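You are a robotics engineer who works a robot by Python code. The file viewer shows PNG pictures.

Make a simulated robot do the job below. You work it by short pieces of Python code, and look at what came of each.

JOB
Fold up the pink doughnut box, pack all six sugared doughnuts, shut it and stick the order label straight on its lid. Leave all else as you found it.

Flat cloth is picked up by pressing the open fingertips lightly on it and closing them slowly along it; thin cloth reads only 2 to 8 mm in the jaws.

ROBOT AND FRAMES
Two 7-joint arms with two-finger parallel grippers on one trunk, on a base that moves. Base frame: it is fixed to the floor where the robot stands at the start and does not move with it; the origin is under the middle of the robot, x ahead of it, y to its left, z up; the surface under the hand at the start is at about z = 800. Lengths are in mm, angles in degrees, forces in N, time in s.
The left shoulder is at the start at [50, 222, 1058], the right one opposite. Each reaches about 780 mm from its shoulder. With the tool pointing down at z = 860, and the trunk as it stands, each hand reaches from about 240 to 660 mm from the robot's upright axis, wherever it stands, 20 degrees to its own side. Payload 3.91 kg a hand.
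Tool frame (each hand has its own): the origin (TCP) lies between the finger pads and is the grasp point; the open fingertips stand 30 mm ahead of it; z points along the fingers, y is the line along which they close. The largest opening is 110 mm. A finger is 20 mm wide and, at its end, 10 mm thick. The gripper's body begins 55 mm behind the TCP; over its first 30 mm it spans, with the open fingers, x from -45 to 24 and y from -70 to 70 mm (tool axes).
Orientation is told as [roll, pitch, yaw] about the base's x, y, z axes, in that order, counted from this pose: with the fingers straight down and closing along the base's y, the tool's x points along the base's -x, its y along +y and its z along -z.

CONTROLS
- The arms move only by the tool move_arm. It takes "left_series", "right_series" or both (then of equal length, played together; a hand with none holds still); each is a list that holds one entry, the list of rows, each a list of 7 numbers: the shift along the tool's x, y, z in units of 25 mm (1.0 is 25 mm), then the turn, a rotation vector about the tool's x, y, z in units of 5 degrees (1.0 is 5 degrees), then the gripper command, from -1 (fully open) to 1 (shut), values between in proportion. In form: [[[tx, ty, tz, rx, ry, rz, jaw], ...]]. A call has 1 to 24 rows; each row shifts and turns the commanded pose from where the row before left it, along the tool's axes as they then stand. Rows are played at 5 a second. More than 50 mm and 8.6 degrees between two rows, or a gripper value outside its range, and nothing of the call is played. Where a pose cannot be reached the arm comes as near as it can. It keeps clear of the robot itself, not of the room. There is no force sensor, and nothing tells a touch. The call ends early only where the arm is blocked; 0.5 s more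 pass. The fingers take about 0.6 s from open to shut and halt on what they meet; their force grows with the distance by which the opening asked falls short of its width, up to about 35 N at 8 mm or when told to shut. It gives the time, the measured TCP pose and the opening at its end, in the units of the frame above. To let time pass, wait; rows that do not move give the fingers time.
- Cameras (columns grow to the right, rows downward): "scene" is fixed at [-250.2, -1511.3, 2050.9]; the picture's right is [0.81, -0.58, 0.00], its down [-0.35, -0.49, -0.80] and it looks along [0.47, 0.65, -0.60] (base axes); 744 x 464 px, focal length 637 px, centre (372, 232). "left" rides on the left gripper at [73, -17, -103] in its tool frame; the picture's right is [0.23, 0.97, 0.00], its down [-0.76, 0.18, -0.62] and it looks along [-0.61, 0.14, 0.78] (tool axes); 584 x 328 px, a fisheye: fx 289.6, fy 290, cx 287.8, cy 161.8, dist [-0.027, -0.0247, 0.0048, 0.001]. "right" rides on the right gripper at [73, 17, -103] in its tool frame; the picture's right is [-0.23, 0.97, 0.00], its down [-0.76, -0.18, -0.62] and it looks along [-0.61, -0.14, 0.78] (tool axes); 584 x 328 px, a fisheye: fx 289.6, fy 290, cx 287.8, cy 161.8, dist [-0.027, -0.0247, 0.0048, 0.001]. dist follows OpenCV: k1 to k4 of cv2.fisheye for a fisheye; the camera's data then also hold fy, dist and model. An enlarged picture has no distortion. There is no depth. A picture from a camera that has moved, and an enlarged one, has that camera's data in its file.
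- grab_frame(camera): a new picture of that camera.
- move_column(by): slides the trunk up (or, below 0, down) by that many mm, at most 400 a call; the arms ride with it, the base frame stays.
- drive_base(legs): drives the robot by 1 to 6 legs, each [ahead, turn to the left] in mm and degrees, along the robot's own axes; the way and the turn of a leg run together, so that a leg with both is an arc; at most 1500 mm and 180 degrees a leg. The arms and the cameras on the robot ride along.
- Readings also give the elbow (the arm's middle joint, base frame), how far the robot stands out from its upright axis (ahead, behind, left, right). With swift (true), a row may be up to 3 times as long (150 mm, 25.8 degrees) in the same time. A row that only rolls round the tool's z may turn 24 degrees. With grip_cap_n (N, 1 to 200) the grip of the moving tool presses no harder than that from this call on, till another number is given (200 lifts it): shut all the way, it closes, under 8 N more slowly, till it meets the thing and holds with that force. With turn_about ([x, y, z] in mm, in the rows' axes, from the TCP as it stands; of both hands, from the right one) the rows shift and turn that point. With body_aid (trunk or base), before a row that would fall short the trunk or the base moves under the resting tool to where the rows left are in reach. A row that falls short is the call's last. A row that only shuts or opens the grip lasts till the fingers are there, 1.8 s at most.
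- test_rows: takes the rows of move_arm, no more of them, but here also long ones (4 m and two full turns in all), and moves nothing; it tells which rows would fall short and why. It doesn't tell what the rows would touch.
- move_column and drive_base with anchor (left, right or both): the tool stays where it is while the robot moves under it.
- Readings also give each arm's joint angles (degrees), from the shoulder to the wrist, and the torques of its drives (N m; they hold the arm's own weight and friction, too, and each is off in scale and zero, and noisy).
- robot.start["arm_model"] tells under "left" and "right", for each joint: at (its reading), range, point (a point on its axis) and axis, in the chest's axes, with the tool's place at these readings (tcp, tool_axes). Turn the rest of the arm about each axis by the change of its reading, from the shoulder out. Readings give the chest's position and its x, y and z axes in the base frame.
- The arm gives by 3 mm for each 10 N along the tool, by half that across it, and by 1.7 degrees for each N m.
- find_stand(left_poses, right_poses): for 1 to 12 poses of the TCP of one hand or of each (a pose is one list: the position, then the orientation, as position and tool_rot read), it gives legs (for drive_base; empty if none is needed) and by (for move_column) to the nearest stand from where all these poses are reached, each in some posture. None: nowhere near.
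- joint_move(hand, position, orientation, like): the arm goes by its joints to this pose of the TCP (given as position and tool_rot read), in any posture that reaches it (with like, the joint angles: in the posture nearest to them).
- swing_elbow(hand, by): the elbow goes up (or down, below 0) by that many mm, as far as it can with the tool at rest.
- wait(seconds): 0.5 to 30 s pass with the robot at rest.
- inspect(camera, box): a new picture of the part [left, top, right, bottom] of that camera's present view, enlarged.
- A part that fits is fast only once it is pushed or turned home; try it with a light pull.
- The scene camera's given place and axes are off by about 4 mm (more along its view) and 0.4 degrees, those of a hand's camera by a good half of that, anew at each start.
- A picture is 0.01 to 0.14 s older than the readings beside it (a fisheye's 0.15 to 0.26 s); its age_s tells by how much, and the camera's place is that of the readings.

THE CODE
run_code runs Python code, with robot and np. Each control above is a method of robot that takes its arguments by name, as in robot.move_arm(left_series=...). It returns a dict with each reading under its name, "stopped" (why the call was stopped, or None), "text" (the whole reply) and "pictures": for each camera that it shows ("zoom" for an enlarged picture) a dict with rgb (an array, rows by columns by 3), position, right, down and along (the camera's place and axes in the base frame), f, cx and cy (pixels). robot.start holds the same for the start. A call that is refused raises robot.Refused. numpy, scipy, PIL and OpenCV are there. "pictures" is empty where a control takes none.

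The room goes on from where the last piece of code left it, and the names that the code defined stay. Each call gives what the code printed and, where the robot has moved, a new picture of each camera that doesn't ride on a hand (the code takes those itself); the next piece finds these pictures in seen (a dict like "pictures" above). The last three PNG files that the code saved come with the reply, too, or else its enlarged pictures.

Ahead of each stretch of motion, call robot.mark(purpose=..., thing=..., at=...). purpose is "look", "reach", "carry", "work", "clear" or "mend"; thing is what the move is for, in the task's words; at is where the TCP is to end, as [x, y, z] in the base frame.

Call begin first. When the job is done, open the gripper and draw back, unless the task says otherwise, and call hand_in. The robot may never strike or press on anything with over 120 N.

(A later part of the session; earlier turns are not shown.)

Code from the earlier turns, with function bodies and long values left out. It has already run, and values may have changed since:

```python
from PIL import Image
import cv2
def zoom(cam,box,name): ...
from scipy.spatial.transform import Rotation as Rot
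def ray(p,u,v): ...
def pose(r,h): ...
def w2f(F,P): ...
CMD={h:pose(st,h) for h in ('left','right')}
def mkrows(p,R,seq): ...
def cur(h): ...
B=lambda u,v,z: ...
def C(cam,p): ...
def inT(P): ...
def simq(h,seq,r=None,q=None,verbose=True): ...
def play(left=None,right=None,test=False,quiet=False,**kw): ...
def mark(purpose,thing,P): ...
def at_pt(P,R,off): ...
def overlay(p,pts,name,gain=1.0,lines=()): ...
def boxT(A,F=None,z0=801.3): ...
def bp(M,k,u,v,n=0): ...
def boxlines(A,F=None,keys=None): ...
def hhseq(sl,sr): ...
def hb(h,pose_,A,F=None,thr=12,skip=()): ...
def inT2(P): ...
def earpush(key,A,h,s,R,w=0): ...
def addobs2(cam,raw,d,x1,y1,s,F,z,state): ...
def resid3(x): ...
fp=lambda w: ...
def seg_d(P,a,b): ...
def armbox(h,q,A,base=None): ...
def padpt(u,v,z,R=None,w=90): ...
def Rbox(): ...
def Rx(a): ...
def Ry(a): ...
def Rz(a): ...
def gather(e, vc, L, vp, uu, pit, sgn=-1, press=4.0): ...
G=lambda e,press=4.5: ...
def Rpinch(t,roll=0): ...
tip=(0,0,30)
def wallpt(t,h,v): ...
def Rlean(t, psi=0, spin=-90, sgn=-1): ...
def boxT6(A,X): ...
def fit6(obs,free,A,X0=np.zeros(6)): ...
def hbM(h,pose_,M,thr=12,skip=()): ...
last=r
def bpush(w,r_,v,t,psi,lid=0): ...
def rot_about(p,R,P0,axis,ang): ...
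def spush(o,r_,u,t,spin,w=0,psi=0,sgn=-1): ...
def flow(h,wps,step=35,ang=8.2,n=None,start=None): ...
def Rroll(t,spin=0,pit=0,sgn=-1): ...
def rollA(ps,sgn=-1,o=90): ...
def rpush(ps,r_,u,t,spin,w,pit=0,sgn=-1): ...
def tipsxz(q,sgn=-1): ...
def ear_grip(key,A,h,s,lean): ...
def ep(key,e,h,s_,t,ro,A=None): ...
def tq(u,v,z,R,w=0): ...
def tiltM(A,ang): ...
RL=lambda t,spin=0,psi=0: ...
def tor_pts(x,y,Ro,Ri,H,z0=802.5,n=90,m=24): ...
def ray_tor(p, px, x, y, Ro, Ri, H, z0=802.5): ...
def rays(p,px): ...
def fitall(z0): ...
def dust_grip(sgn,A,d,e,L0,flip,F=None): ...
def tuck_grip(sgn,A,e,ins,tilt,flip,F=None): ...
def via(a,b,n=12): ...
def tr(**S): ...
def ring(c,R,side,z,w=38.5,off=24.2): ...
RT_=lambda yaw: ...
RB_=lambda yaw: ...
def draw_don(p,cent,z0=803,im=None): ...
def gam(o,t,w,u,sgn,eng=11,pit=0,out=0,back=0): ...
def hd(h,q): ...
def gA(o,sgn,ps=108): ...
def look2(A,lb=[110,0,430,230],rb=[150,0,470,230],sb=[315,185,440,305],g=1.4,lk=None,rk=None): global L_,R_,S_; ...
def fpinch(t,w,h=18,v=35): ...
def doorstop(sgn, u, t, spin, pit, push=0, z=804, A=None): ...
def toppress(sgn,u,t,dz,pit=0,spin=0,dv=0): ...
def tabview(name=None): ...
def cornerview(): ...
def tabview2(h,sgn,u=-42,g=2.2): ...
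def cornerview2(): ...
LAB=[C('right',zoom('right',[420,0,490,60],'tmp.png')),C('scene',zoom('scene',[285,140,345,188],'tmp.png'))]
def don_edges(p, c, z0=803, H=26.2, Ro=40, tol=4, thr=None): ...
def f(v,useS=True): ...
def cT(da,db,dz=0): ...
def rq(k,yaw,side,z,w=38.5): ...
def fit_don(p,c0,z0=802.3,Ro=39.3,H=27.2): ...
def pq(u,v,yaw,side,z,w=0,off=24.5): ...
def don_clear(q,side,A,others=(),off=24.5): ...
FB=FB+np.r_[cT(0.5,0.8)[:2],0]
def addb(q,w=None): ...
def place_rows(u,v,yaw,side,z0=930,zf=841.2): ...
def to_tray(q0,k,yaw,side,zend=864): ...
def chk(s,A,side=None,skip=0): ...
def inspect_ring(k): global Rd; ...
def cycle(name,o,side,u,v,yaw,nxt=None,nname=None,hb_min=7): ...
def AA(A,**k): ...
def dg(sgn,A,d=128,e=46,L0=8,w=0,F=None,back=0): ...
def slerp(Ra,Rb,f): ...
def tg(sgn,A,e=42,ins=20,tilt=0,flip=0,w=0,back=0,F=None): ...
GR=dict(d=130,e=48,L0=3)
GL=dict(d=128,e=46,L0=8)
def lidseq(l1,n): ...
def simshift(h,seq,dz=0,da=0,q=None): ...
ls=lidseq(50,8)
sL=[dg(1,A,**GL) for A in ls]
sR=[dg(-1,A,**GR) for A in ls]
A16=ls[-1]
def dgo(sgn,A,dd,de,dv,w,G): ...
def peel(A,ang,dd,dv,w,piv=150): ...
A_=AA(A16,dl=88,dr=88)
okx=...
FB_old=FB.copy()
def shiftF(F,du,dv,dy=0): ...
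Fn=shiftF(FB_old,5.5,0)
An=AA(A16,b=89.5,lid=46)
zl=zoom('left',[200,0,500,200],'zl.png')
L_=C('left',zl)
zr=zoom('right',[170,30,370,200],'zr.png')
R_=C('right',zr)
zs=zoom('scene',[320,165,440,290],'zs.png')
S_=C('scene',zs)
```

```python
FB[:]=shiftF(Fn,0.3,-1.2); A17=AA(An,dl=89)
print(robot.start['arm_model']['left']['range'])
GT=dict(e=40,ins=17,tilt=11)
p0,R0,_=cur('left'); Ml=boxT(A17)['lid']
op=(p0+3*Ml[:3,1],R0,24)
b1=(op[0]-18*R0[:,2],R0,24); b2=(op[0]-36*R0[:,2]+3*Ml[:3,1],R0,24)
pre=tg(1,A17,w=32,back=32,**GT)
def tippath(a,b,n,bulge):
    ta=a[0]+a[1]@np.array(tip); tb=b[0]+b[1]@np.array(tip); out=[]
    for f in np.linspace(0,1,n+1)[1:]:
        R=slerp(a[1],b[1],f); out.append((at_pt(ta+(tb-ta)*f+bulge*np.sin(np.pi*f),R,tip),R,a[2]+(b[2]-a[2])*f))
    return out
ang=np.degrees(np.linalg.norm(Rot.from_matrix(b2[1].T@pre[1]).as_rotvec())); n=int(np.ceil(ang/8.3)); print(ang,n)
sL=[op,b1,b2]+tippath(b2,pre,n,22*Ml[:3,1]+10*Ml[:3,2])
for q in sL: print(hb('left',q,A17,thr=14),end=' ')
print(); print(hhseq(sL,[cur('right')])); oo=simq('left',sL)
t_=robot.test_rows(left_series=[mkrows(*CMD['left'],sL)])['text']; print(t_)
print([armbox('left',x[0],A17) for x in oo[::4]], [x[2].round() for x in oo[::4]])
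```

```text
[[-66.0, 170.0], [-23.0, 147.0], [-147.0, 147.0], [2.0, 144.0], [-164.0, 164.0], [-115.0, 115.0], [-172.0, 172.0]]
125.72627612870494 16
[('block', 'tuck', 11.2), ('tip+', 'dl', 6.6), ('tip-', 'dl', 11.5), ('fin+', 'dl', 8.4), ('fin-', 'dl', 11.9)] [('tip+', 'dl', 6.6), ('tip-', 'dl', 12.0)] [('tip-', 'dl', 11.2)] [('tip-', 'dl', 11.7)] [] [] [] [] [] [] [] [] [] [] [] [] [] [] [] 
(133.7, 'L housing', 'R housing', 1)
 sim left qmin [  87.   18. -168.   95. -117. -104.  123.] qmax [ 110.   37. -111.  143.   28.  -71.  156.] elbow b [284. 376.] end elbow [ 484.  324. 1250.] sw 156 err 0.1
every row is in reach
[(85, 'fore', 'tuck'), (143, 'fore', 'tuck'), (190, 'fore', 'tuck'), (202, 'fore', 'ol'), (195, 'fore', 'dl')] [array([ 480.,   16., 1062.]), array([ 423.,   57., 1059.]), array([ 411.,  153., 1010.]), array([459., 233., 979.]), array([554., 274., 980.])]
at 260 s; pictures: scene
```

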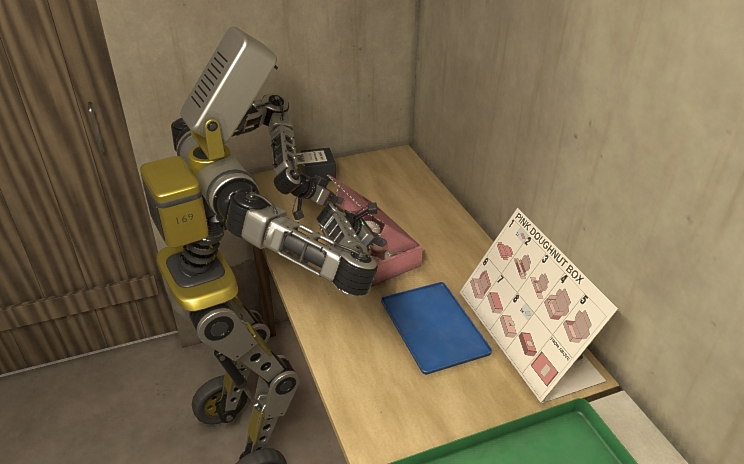

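```python
op=(p0,R0,26); b1=(p0-16*R0[:,2]+3*Ml[:3,1],R0,26); b2=(p0-36*R0[:,2]+6*Ml[:3,1],R0,26)
sL=[op,b1,b2]+tippath(b2,pre,n,26*Ml[:3,1]+8*Ml[:3,2])
TS=[(0,46),(25,48),(50,52),(75,57),(95,63),(99,68),(96,71.5)]
fut=[tg(1,AA(A17,tuck=t,lid=l),**GT) for t,l in TS]
tr(left=sL[::2]+[sL[-1]]+fut)
m=min([x[2] for q in sL for x in hb('left',q,A17,thr=40)]); t_=robot.test_rows(left_series=[mkrows(*CMD['left'],sL)])['text']; print(m,t_)
if m>4 and 'short' not in t_:
    mark('clear','left dust flap',b2[0]); play(left=sL[:1],quiet=True)
    mark('reach','tuck flap of the lid',pre[0]); play(left=sL[1:])
    look2(A17,[130,0,450,260],[150,0,470,260],[320,165,440,290],lk=['lid','dl','tuck','ol','f'],rk=['lid','dr','orr','sr'])
```

```text
every row is in reach
4.5 every row is in reach
t 264.9 stopped None base [ 207.  -121.3   -5.3 1174.9]
  left T [ 618.6   88.5 1019.2] rot [ 99.8 -43.4 162.2] w 32.1 | err T [-2.  -0.9 -0.6] [ 0.5 -0.3  0.3] | q [  96.   46. -135.   96. -144.  -65.  172.] elbow [ 426.  397. 1186.]
  right T [ 677.4 -197.1  952.9] rot [ -7.2  47.4 166.2] w 1.9 | err T [ 0.8 -0.3  1.8] [-0.   0.7 -0.1] | q [  72.   63.  -96.  138. -160.   74.   93.] elbow [ 503. -508. 1129.]
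at 265 s; pictures: scene, zl.png, zr.png, zs.png
```

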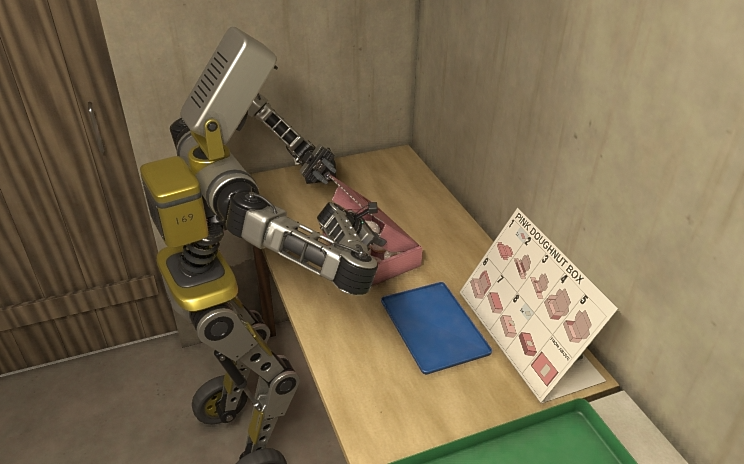

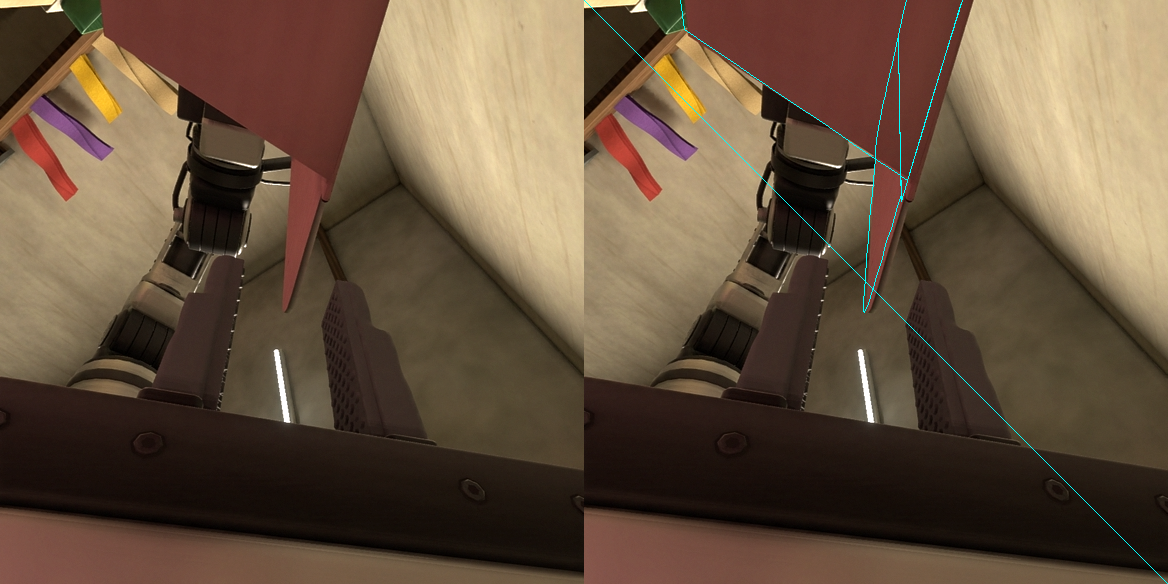

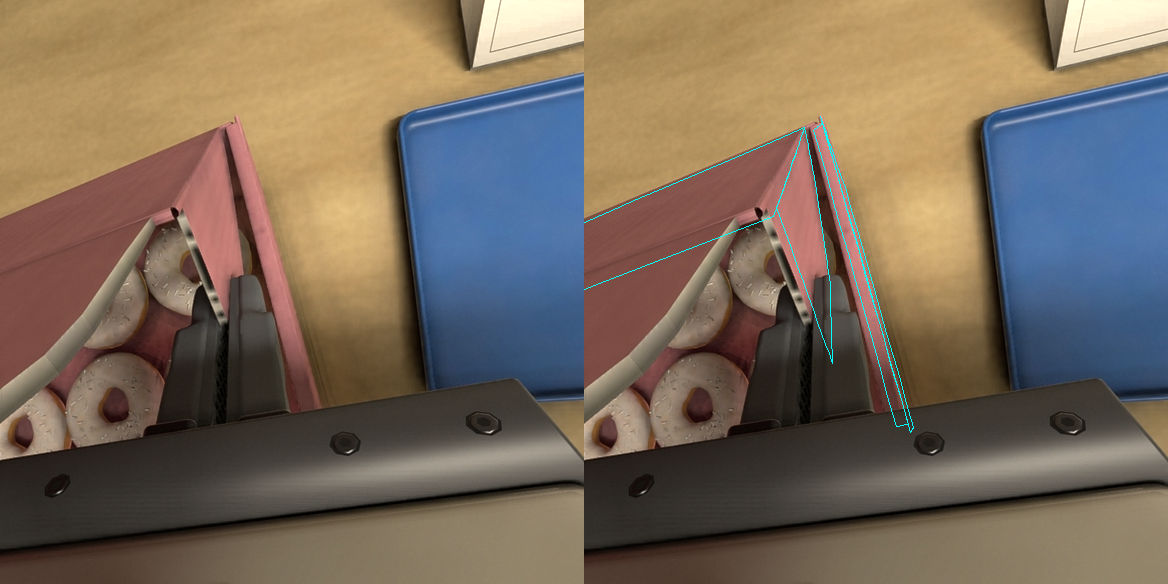

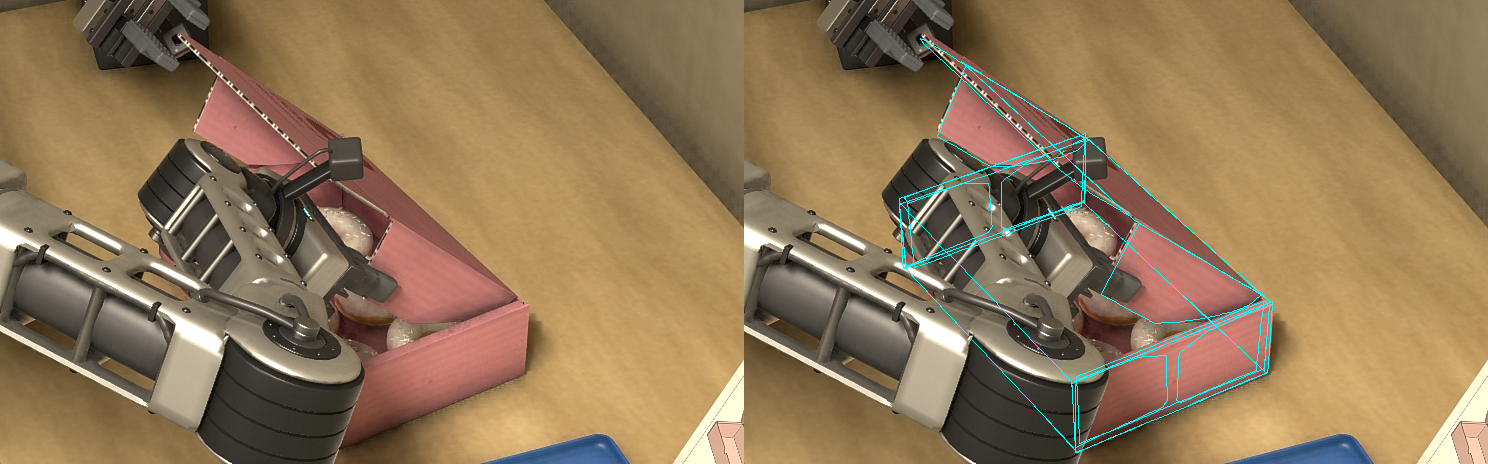

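```python
A17=AA(A17,lid=45.7)
ins_=[tg(1,A17,w=26,back=14,**GT),tg(1,A17,w=16,**GT)]
t_=robot.test_rows(left_series=[mkrows(*CMD['left'],ins_)])['text']; print(t_,[hb('left',q,A17,thr=12) for q in ins_])
if 'short' not in t_:
    mark('reach','tuck flap of the lid',ins_[-1][0]); play(left=ins_,quiet=True); play(left=[tg(1,A17,w=0,**GT)])
    zl=zoom('left',[130,0,450,260],'zl.png'); L_=C('left',zl)
    Image.fromarray(np.hstack([cv2.convertScaleAbs(zl['rgb'],alpha=1.5),overlay(L_,[],None,gain=1.5,lines=boxlines(A17,keys=['tuck','dl']))])).save('zl.png')
# plan
pR,RR,_=cur('right'); Ml=boxT(A17)['lid']
def peel(ang,dd,dv,w,piv=150):
    p,R=rot_about(pR,RR,pR-piv*RR[:,2],Ml[:3,1],ang); return (p+dd*Ml[:3,0]-dv*Ml[:3,1],R,w)
ex=[peel(7,6,4,24),peel(14,12,8,24),peel(20,14,48,24)]
hovP=(B(-80,-35,1020),RB_(-60),0)
mid=(B(-62,-222,1010),slerp(ex[-1][1],hovP[1],.4),12); mid2=(B(-72,-170,1040),slerp(ex[-1][1],hovP[1],.75),4)
sR=ex+flow('right',[mid,mid2,hovP],start=ex[-1],step=40)
n=len(sR); print(n)
nf=n-3; tk=np.r_[np.zeros(3),np.linspace(0,96,nf+1)[1:]]
As=[AA(A17,tuck=t,lid=float(np.interp(t,[0,25,50,75,96],[45.7,48,52,57,63])),dr=89) for t in tk]
sL=[tg(1,A,**GT) for A in As]
for q,l,A in zip(sR,sL,As): print(round(A['tuck']),round(A['lid']),hb('right',q,A,thr=20),hb('left',l,A,thr=8,skip=('tuck',)))
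print(hhseq(sL,sR)); oo=simq('right',sR); print(min(armbox('right',x[0],A) for x,A in zip(oo,As)))
print(robot.test_rows(left_series=[mkrows(*CMD['left'],sL)],right_series=[mkrows(*CMD['right'],sR)])['text'])
```

```text
every row is in reach [[('tip+', 'tuck', 11.7), ('tip-', 'tuck', 11.7)], [('tip+', 'tuck', 6.7), ('tip-', 'tuck', 6.7), ('fin+', 'tuck', 11.8), ('fin-', 'tuck', 11.8)]]
t 266.4 stopped None base [ 207.1 -121.3   -5.3 1174.9]
  left T [ 621.7   56.1 1025. ] rot [100.4 -43.4 161.8] w 2.0 | err T [-1.5 -1.8  0.1] [ 0.1 -0.4  0.3] | q [  95.   43. -132.   98. -141.  -60.  170.] elbow [ 438.  388. 1184.]
  right T [ 677.5 -196.3  951.2] rot [ -7.4  47.6 166.2] w 1.9 | err T [1.  0.5 0.1] [0.1 0.4 0. ] | q [  72.   63.  -96.  138. -160.   74.   93.] elbow [ 504. -505. 1129.]
19
0 46 [('tip+', 'dr', 7.2), ('tip-', 'dr', 13.5), ('fin+', 'dr', 15.1), ('fin-', 'dr', 17.9)] []
0 46 [('tip-', 'dr', 17.7)] []
0 46 [] []
6 46 [] []
12 47 [] []
18 47 [] []
24 48 [] []
30 49 [] []
36 50 [] []
42 51 [] []
48 52 [] []
54 53 [] []
60 54 [] []
66 55 [] []
72 56 [] []
78 58 [] [('fin-', 'dl', 6.0)]
84 60 [] [('tip-', 'dl', 7.3), ('fin-', 'dl', 4.2)]
90 61 [] [('tip-', 'dl', 4.5), ('fin-', 'dl', 3.8)]
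96 63 [] [('tip-', 'dl', 1.7), ('fin-', 'dl', 3.7)]
(140.1, 'L tip+', 'R tip+', 18)
 sim right qmin [  73.   38.  -96.  112. -152.   66.  -47.] qmax [ 96.  80. -86. 140. -84.  92.  91.] elbow b [-549. -399.] end elbow [ 587. -399. 1197.] sw 91 err 0.1
(83, 'fore', 'tuck')
every row is in reach
at 266 s; pictures: scene, zl.png
```

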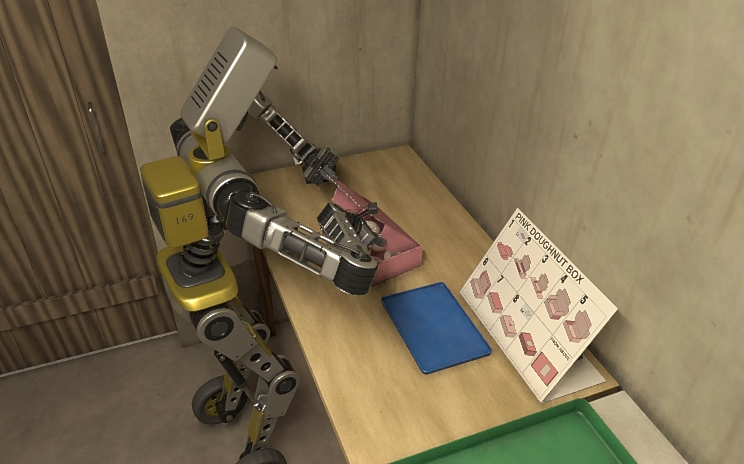

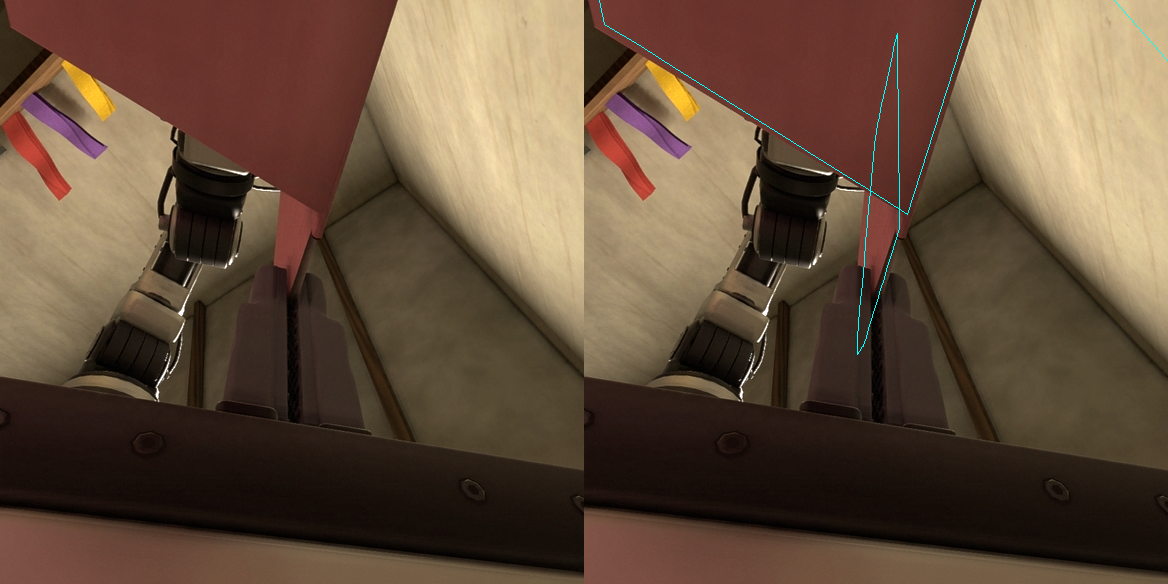

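```python
tk=np.r_[np.zeros(3),np.linspace(0,95,nf+1)[1:]]
As=[AA(A17,tuck=t,lid=float(np.interp(t,[0,25,50,75,95],[45.7,48.5,53,58,64])),dr=89) for t in tk]
sL=[tg(1,A,**GT) for A in As]; A18=As[-1]
M=boxT(A18); print('tuck tip',w2f(FB,bp(M,'tuck',411,0)).round(1),'wall top',w2f(FB,bp(M,'f',-164.4,0)).round(1))
t_=robot.test_rows(left_series=[mkrows(*CMD['left'],sL)],right_series=[mkrows(*CMD['right'],sR)])['text']; print(t_)
if 'short' not in t_:
    mark('clear','right dust flap',ex[-1][0]); play(right=[(pR,RR,24)],quiet=True)
    mark('work','tuck flap of the lid',sL[-1][0]); play(left=sL,right=sR)
    look2(A18,[130,0,450,260],[130,0,450,260],[320,185,430,295],lk=['lid','dl','tuck','ol','f'],rk=['lid','tuck','f','orr'])
```

```text
tuck tip [-92.9  -0.  892. ] wall top [-95.4   0.  874. ]
every row is in reach
t 271.2 stopped None base [ 207.8 -122.2   -5.3 1181.4]
  left T [601.8  54.3 920.1] rot [ 64.8  65.7 149.7] w 2.0 | err T [-0.4  0.6 -2.4] [-0.1  0.4  0.5] | q [  82.   46. -125.   99. -158.  -40.   62.] elbow [ 421.  399. 1140.]
  right T [ 636.6 -117.4 1021.5] rot [ -0.2  -0.2 -63.5] w 0.1 | err T [-0.2 -2.2  1.5] [-0.3  0.1 -0.1] | q [ 94.  38. -89. 113. -86.  92. -47.] elbow [ 588. -404. 1197.]
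at 271 s; pictures: scene, zl.png, zr.png, zs.png
```

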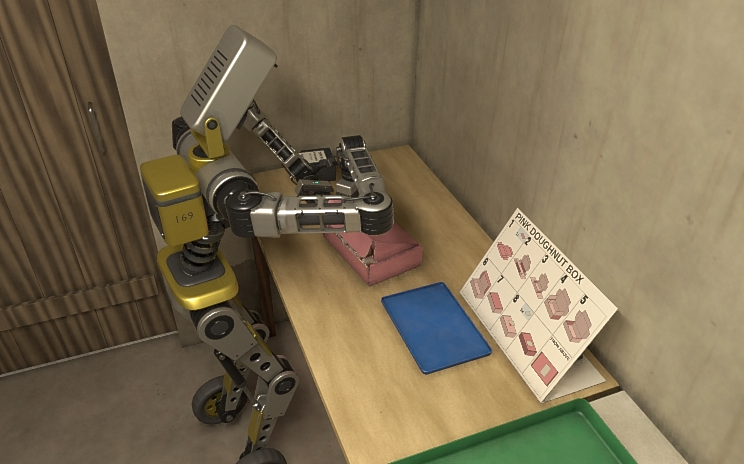

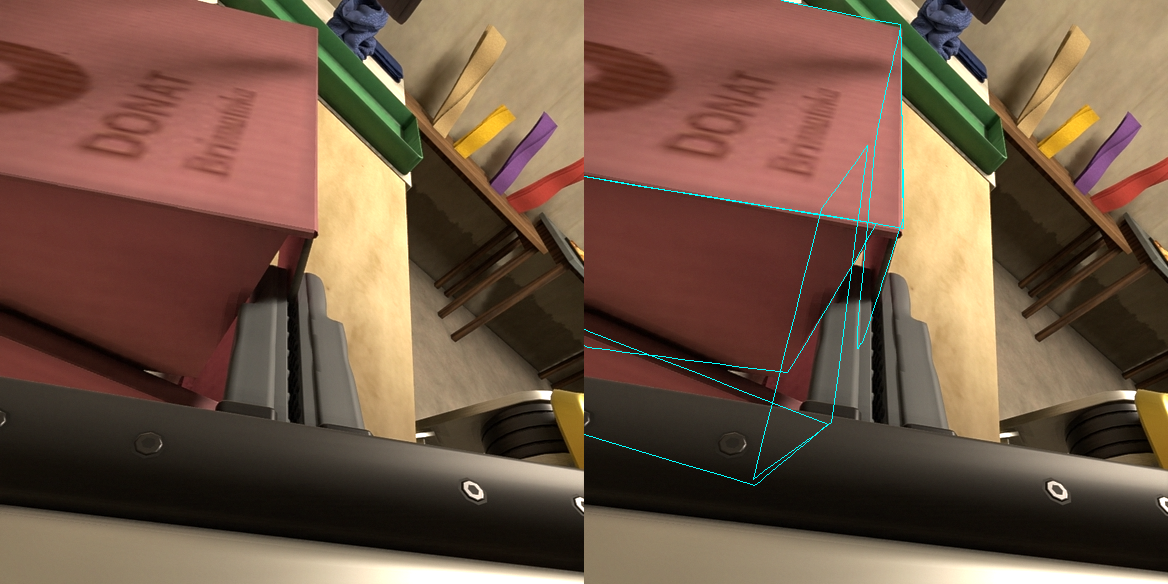

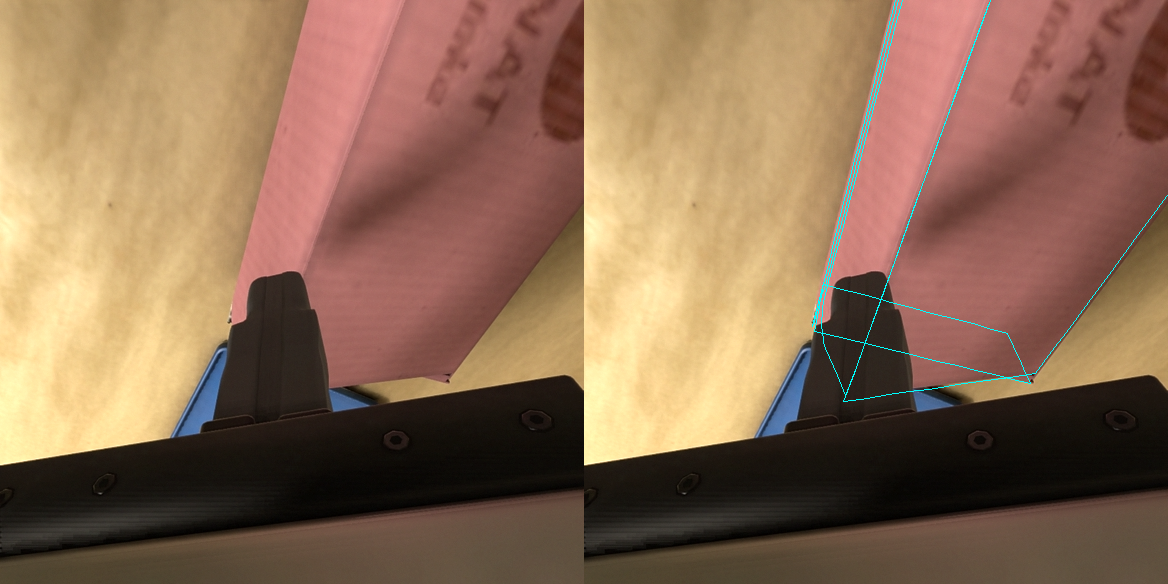

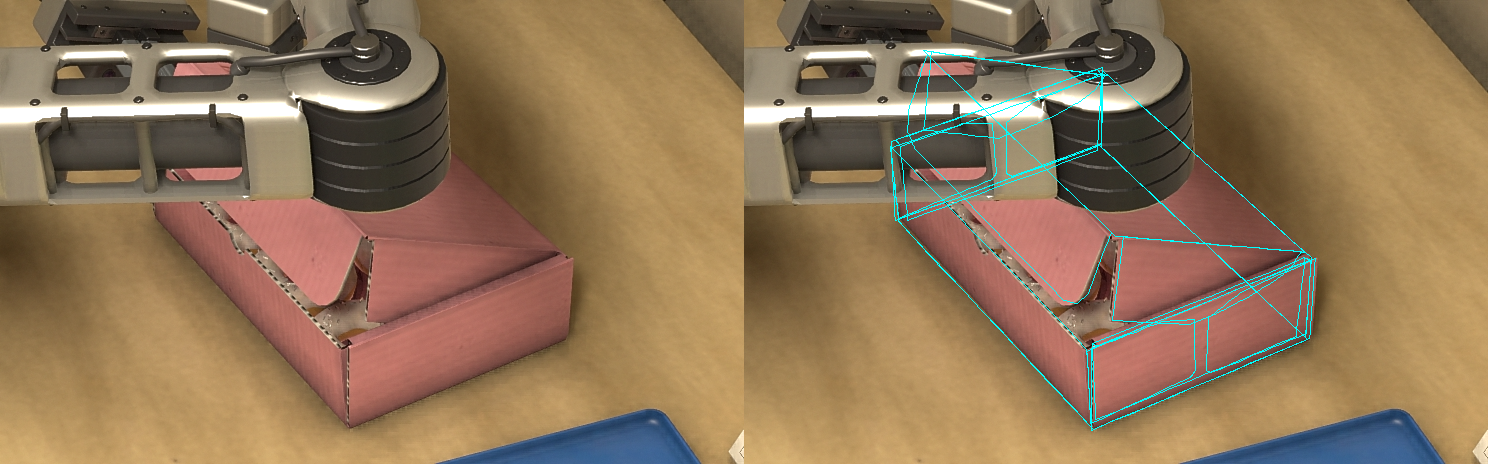

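```python
def ov(cam,box,A,keys,name,g=1.4,pts=[]):
    z=zoom(cam,box,name); p=C(cam,z)
    Image.fromarray(np.hstack([cv2.convertScaleAbs(z['rgb'],alpha=g),overlay(p,pts,None,gain=g,lines=boxlines(A,keys=keys))])).save(name); return p
S_=ov('scene',[345,235,400,290],A18,['lid','tuck','f','dr'],'zs.png',1.3)
R_=ov('right',[215,85,315,185],A18,['tuck','f'],'zr.png',1.2)
L_=ov('left',[220,80,340,200],A18,['tuck','dl'],'zl.png',2.0)
```

```text
at 271 s; pictures: zs.png, zr.png, zl.png
```

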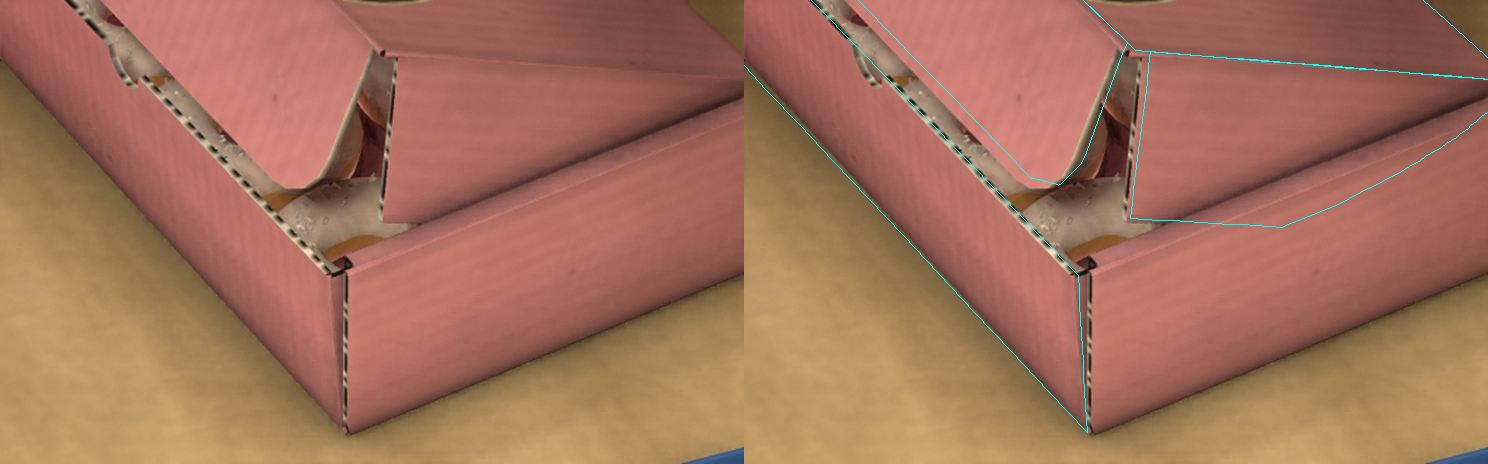

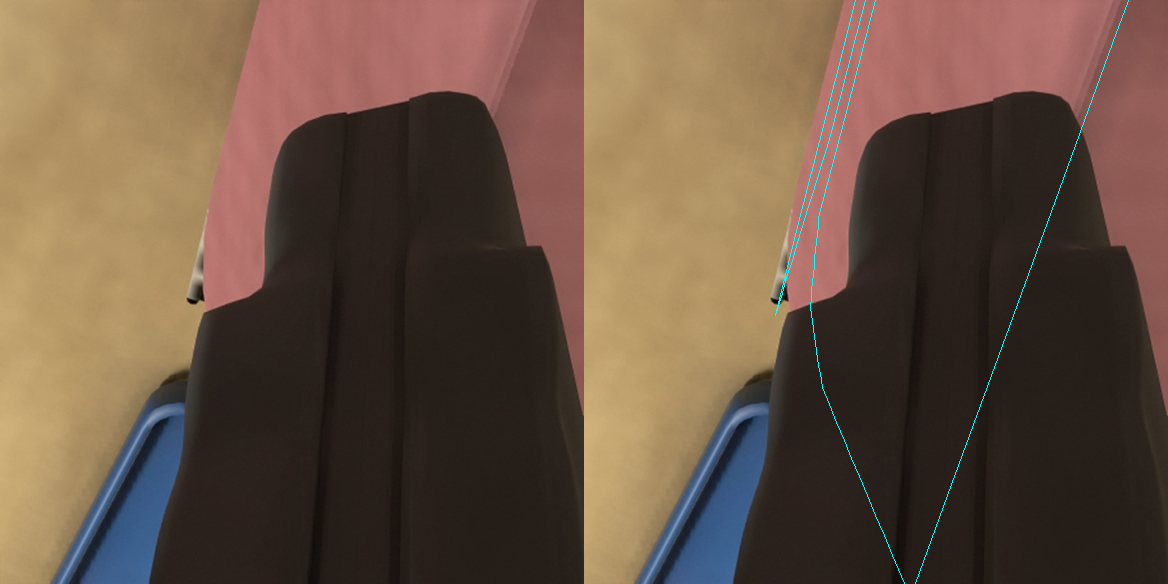

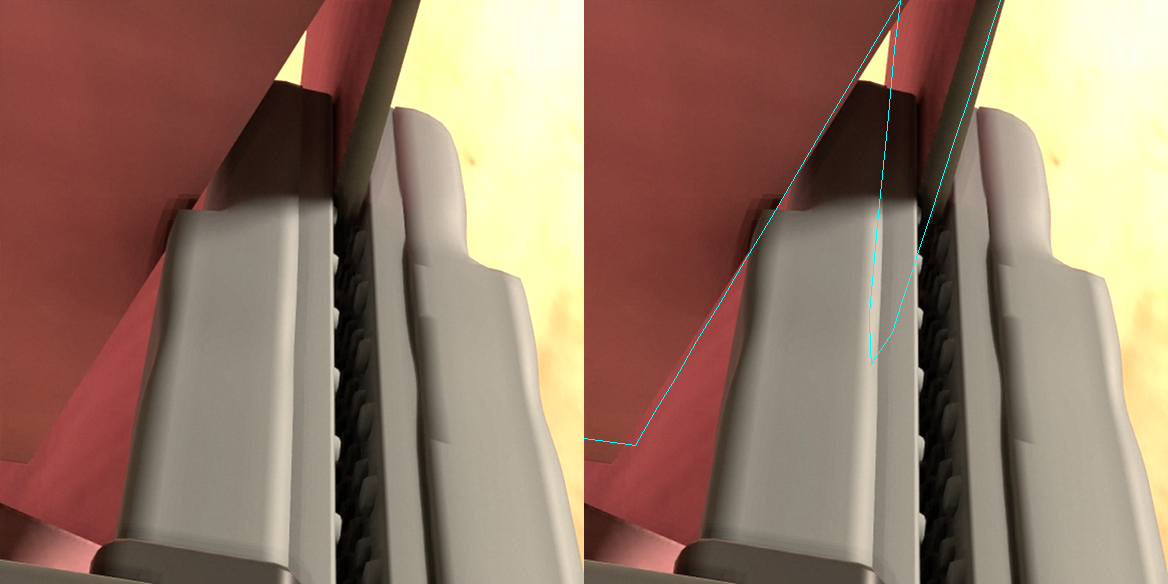

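```python
pm,Rm=pose(last,'left')
print(hb('left',(pm,Rm,2.0),A18,thr=10,skip=('tuck',)))
# dust-flap front edge from the left picture, in the tool frame
M=boxT(A18); n_=M['dl'][:3,2]; P0=bp(M,'dl',300,160)
for px in [(322,2),(275,80),(205,195),(165,252),(60,418)]:
    d=ray(L_,*px); o_=L_['position']; 
    for off in (1.3,):
        t=((P0+np.sign(n_@Rbox()[:,1])*off*n_-o_)@n_)/(d@n_); P=o_+t*d; print(px,(Rm.T@(P-pm)).round(1), (np.linalg.inv(M['lid'])@np.r_[P,1])[:3].round(1))
# tuck crease in tool frame
for px in [(380,5),(345,200),(420,5),(370,180)]:
    d=ray(L_,*px); o_=L_['position']; dl=Rm.T@d; ol=Rm.T@(o_-pm); print(px,[(ol+dl*(y-ol[1])/dl[1]).round(1) for y in (-1.3,1.3)])
print('crease in tool',(Rm.T@(bp(M,'tuck',344,125)-pm)).round(1),(Rm.T@(bp(M,'tuck',344,0)-pm)).round(1))
```

```text
[('tip-', 'dl', 1.1), ('fin-', 'dl', 4.4)]
(322, 2) [31.9 -7.1  0.9] [335.5 131.4   4.7]
(275, 80) [24.1 -9.3  2.2] [332.8 131.5  12.4]
(205, 195) [ 11.  -12.9   4.5] [328.1 131.7  25.4]
(165, 252) [  3.5 -15.4   5.8] [324.9 131.9  32.8]
(60, 418) [-22.3 -23.   10.3] [315.3 132.3  58.2]
(380, 5) [array([28.5, -1.3, 11.7]), array([20.8,  1.3, 31.4])]
(345, 200) [array([15.2, -1.3,  1. ]), array([ 5.2,  1.3, 18.9])]
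(420, 5) [array([37.1, -1.3, -9. ]), array([31. ,  1.3,  7.1])]
(370, 180) [array([22.9, -1.3, -8.9]), array([14.3,  1.3,  7.2])]
crease in tool [38.3  1.   6.1] [ 61.6   1.8 128.9]
at 271 s; pictures: none, as the robot has not moved
```

```python
As=[AA(A18,tuck=98.5,lid=65.3),AA(A18,tuck=101.5,lid=66.6)]; sL=[tg(1,A,**GT) for A in As]; A19=As[-1]
M=boxT(A19); print('tuck tip',w2f(FB,bp(M,'tuck',411,0)).round(1))
mark('work','tuck flap of the lid',sL[-1][0]); play(left=sL)
S_=ov('scene',[345,235,400,290],A19,['lid','tuck','f','dr'],'zs.png',1.3)
R_=ov('right',[220,0,370,160],A19,['tuck','f'],'zr.png',1.2)
L_=ov('left',[220,80,340,200],A19,['tuck','dl'],'zl.png',2.0)
```

```text
tuck tip [-86.2   0.  881.5]
t 272.2 stopped None base [ 207.5 -122.4   -5.3 1176.2]
  left T [604.   54.1 913.3] rot [ 49.9  73.4 135.4] w 2.0 | err T [ 0.1  0.1 -0.2] [-0.1  0.2  0.1] | q [  83.   46. -127.  100. -154.  -39.   49.] elbow [ 426.  395. 1140.]
  right T [ 636.9 -117.4 1021.8] rot [  0.   -0.1 -63.1] w 0.1 | err T [ 0.1 -2.2  1.8] [-0.1 -0.   0.3] | q [ 94.  38. -88. 113. -85.  93. -47.] elbow [ 586. -400. 1200.]
at 272 s; pictures: scene, zs.png, zr.png, zl.png
```

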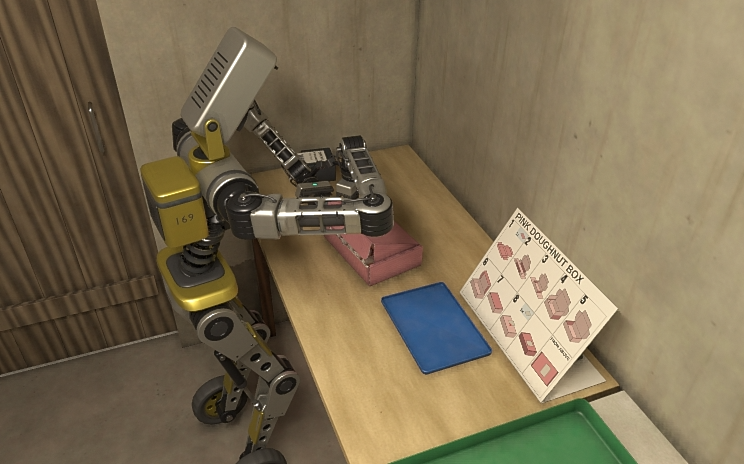

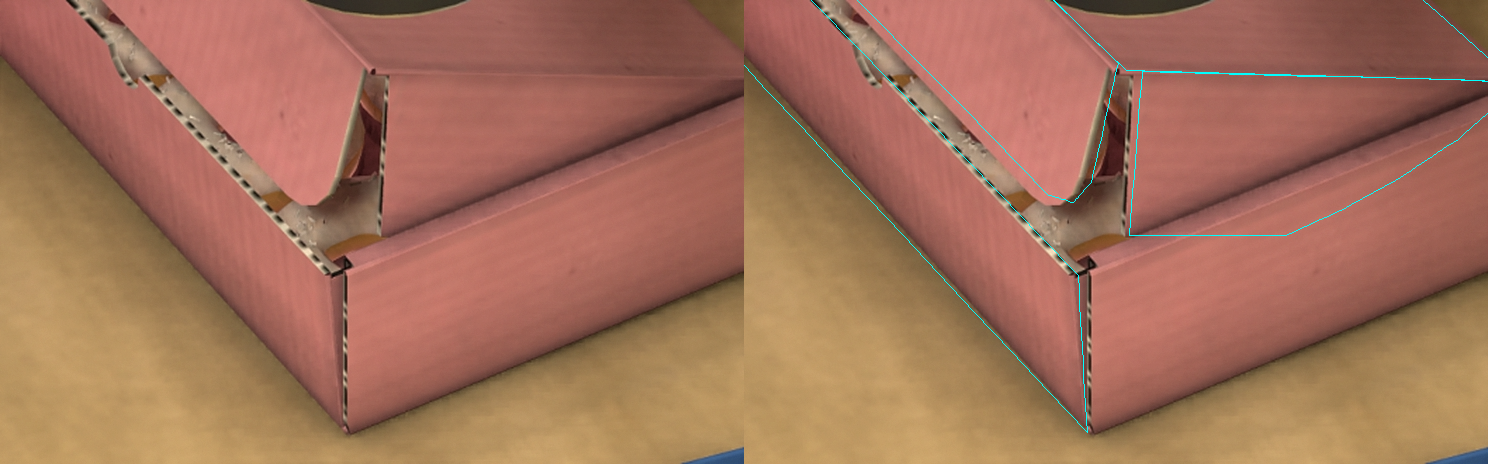

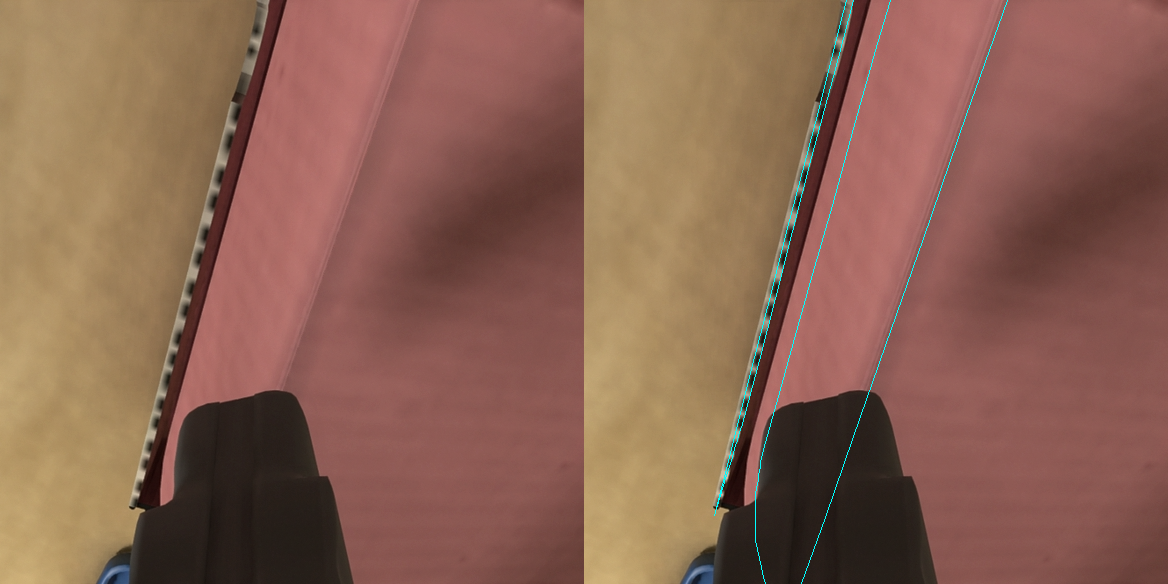

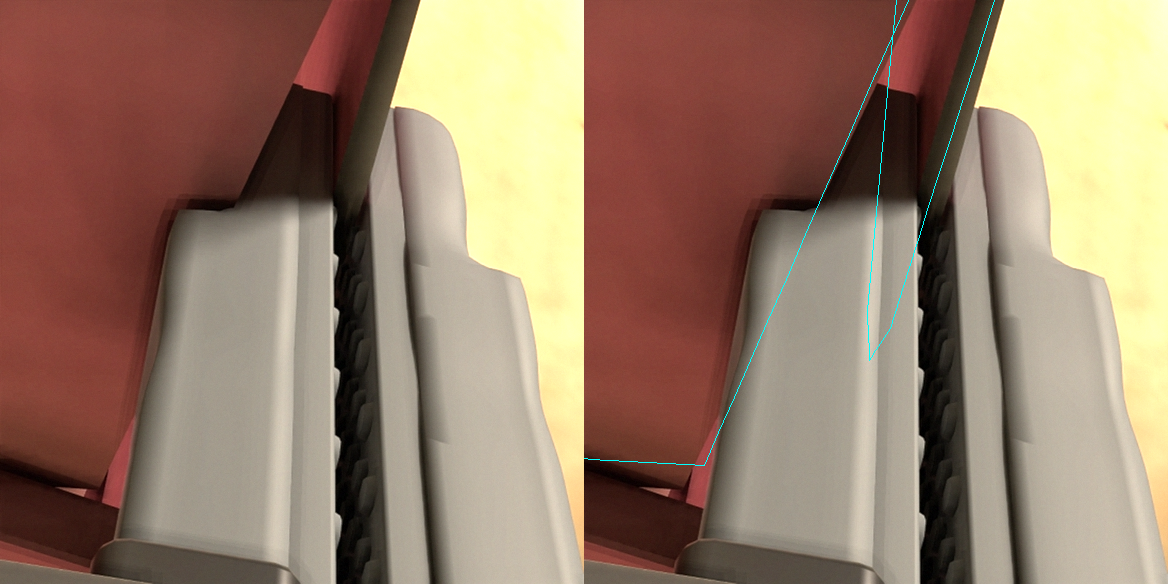

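```python
for l in (71,72,73,73.5):
    A=AA(A19,tuck=99,lid=l); print(l,w2f(FB,bp(boxT(A),'tuck',411,0)).round(1),hb('left',tg(1,A,w=6,**GT),A,thr=5,skip=('tuck','dl')))
As=[AA(A19,tuck=101.5,lid=69.6),AA(A19,tuck=99,lid=72.4)]; sL=[tg(1,A,**GT) for A in As]; A20=As[-1]
m=min([x[2] for x in hb('left',tg(1,A20,w=6,**GT),A20,thr=20,skip=('tuck','dl'))]); print(m)
if m>0.3:
    mark('work','tuck flap of the lid',sL[-1][0]); play(left=sL)
    S_=ov('scene',[345,235,400,290],A20,['lid','tuck','f','dr'],'zs.png',1.3)
    R_=ov('right',[220,0,370,160],A20,['tuck','f'],'zr.png',1.2)
    L_=ov('left',[220,80,340,200],A20,['tuck','dl'],'zl.png',2.0)
```

```text
71 [-89.1   0.  868.3] []
72 [-89.   -0.  865.1] []
73 [-88.8   0.  862. ] [('fin-', 'ol', 4.1), ('fin-', 'sl', 4.2)]
73.5 [-88.6   0.  860.4] [('tip+', 'f', 3.5), ('tip-', 'ol', 4.5), ('fin-', 'ol', 2.7), ('tip-', 'sl', 4.7), ('fin-', 'sl', 2.9)]
5.7
t 273.0 stopped None base [ 207.5 -122.6   -5.3 1176.2]
  left T [598.9  53.3 895. ] rot [ 41.1  75.9 127. ] w 2.0 | err T [-0.5  0.2 -1.2] [-0.3  0.1  0.2] | q [  79.   46. -126.   98. -154.  -39.   43.] elbow [ 422.  398. 1124.]
  right T [ 636.9 -117.5 1021.8] rot [ -0.1  -0.1 -63.2] w 0.1 | err T [ 0.  -2.3  1.8] [-0.1  0.   0.2] | q [ 94.  38. -88. 113. -85.  93. -47.] elbow [ 586. -400. 1200.]
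at 273 s; pictures: scene, zs.png, zr.png, zl.png
```

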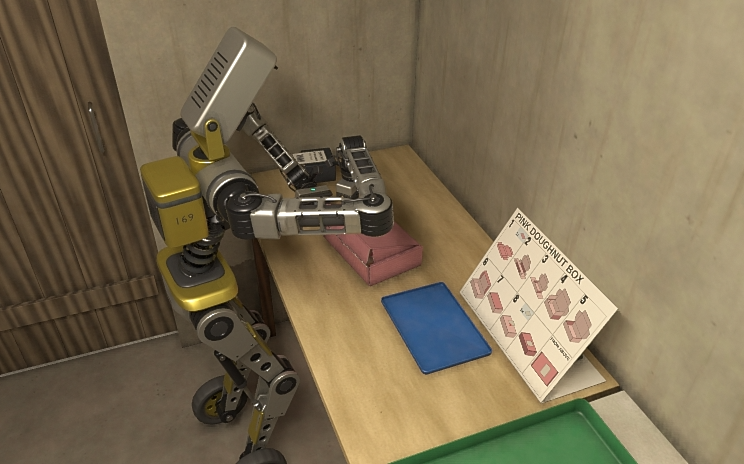

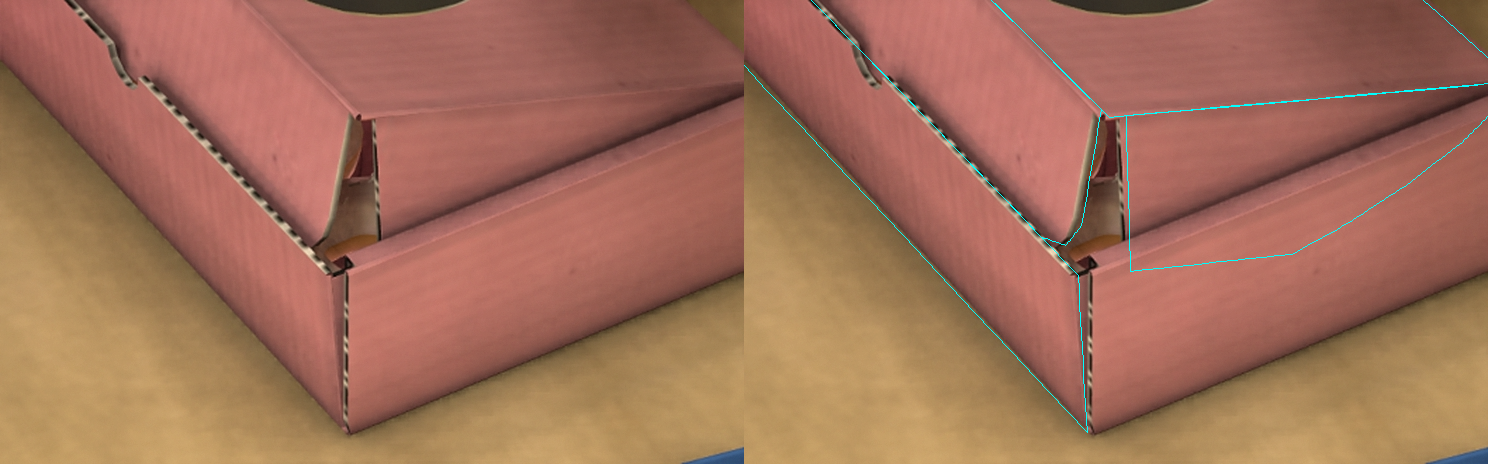

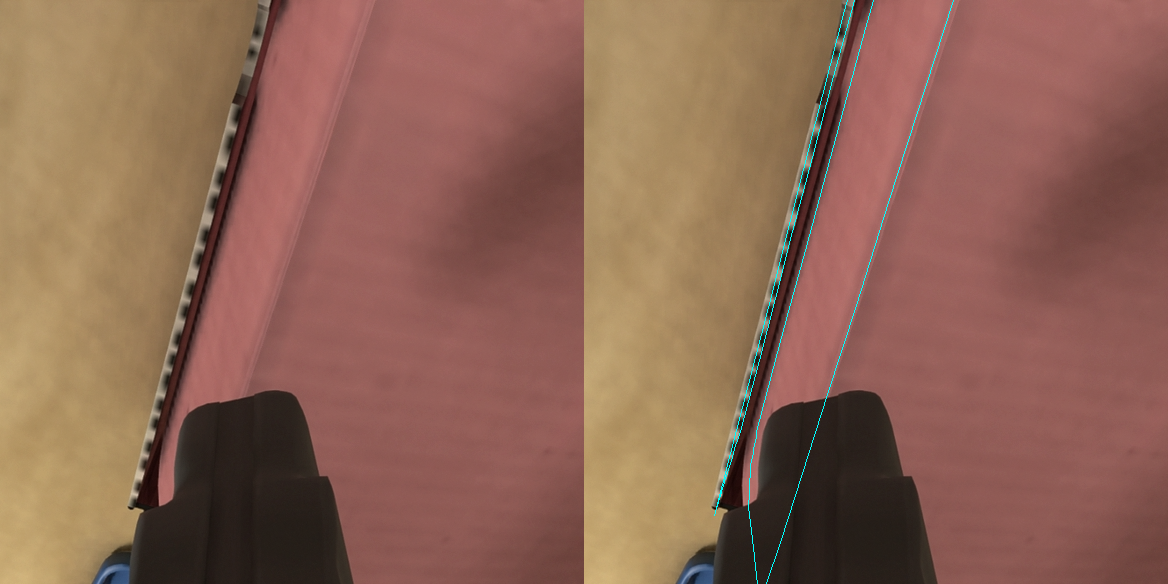

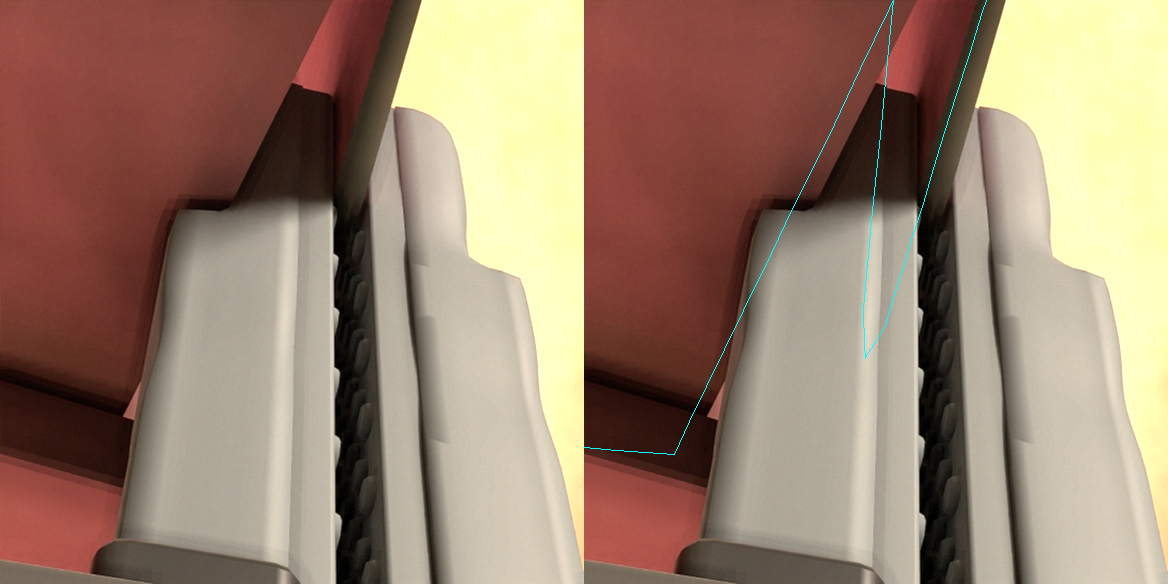

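```python
for i,p in enumerate(LAB):
    Image.fromarray(p['rgb']).save(f'lab{i}.png'); print(inT(p['position']).round(),p['f'],p['rgb'].shape)
z=zoom('scene',[285,140,345,188],'lab2.png')
```

```text
[ 560. -110.  998.] 1115.9 (584, 584, 3)
[  145. -1521.  2052.] 6161.7 (464, 744, 3)
at 273 s; pictures: lab0.png, lab1.png, lab2.png
```

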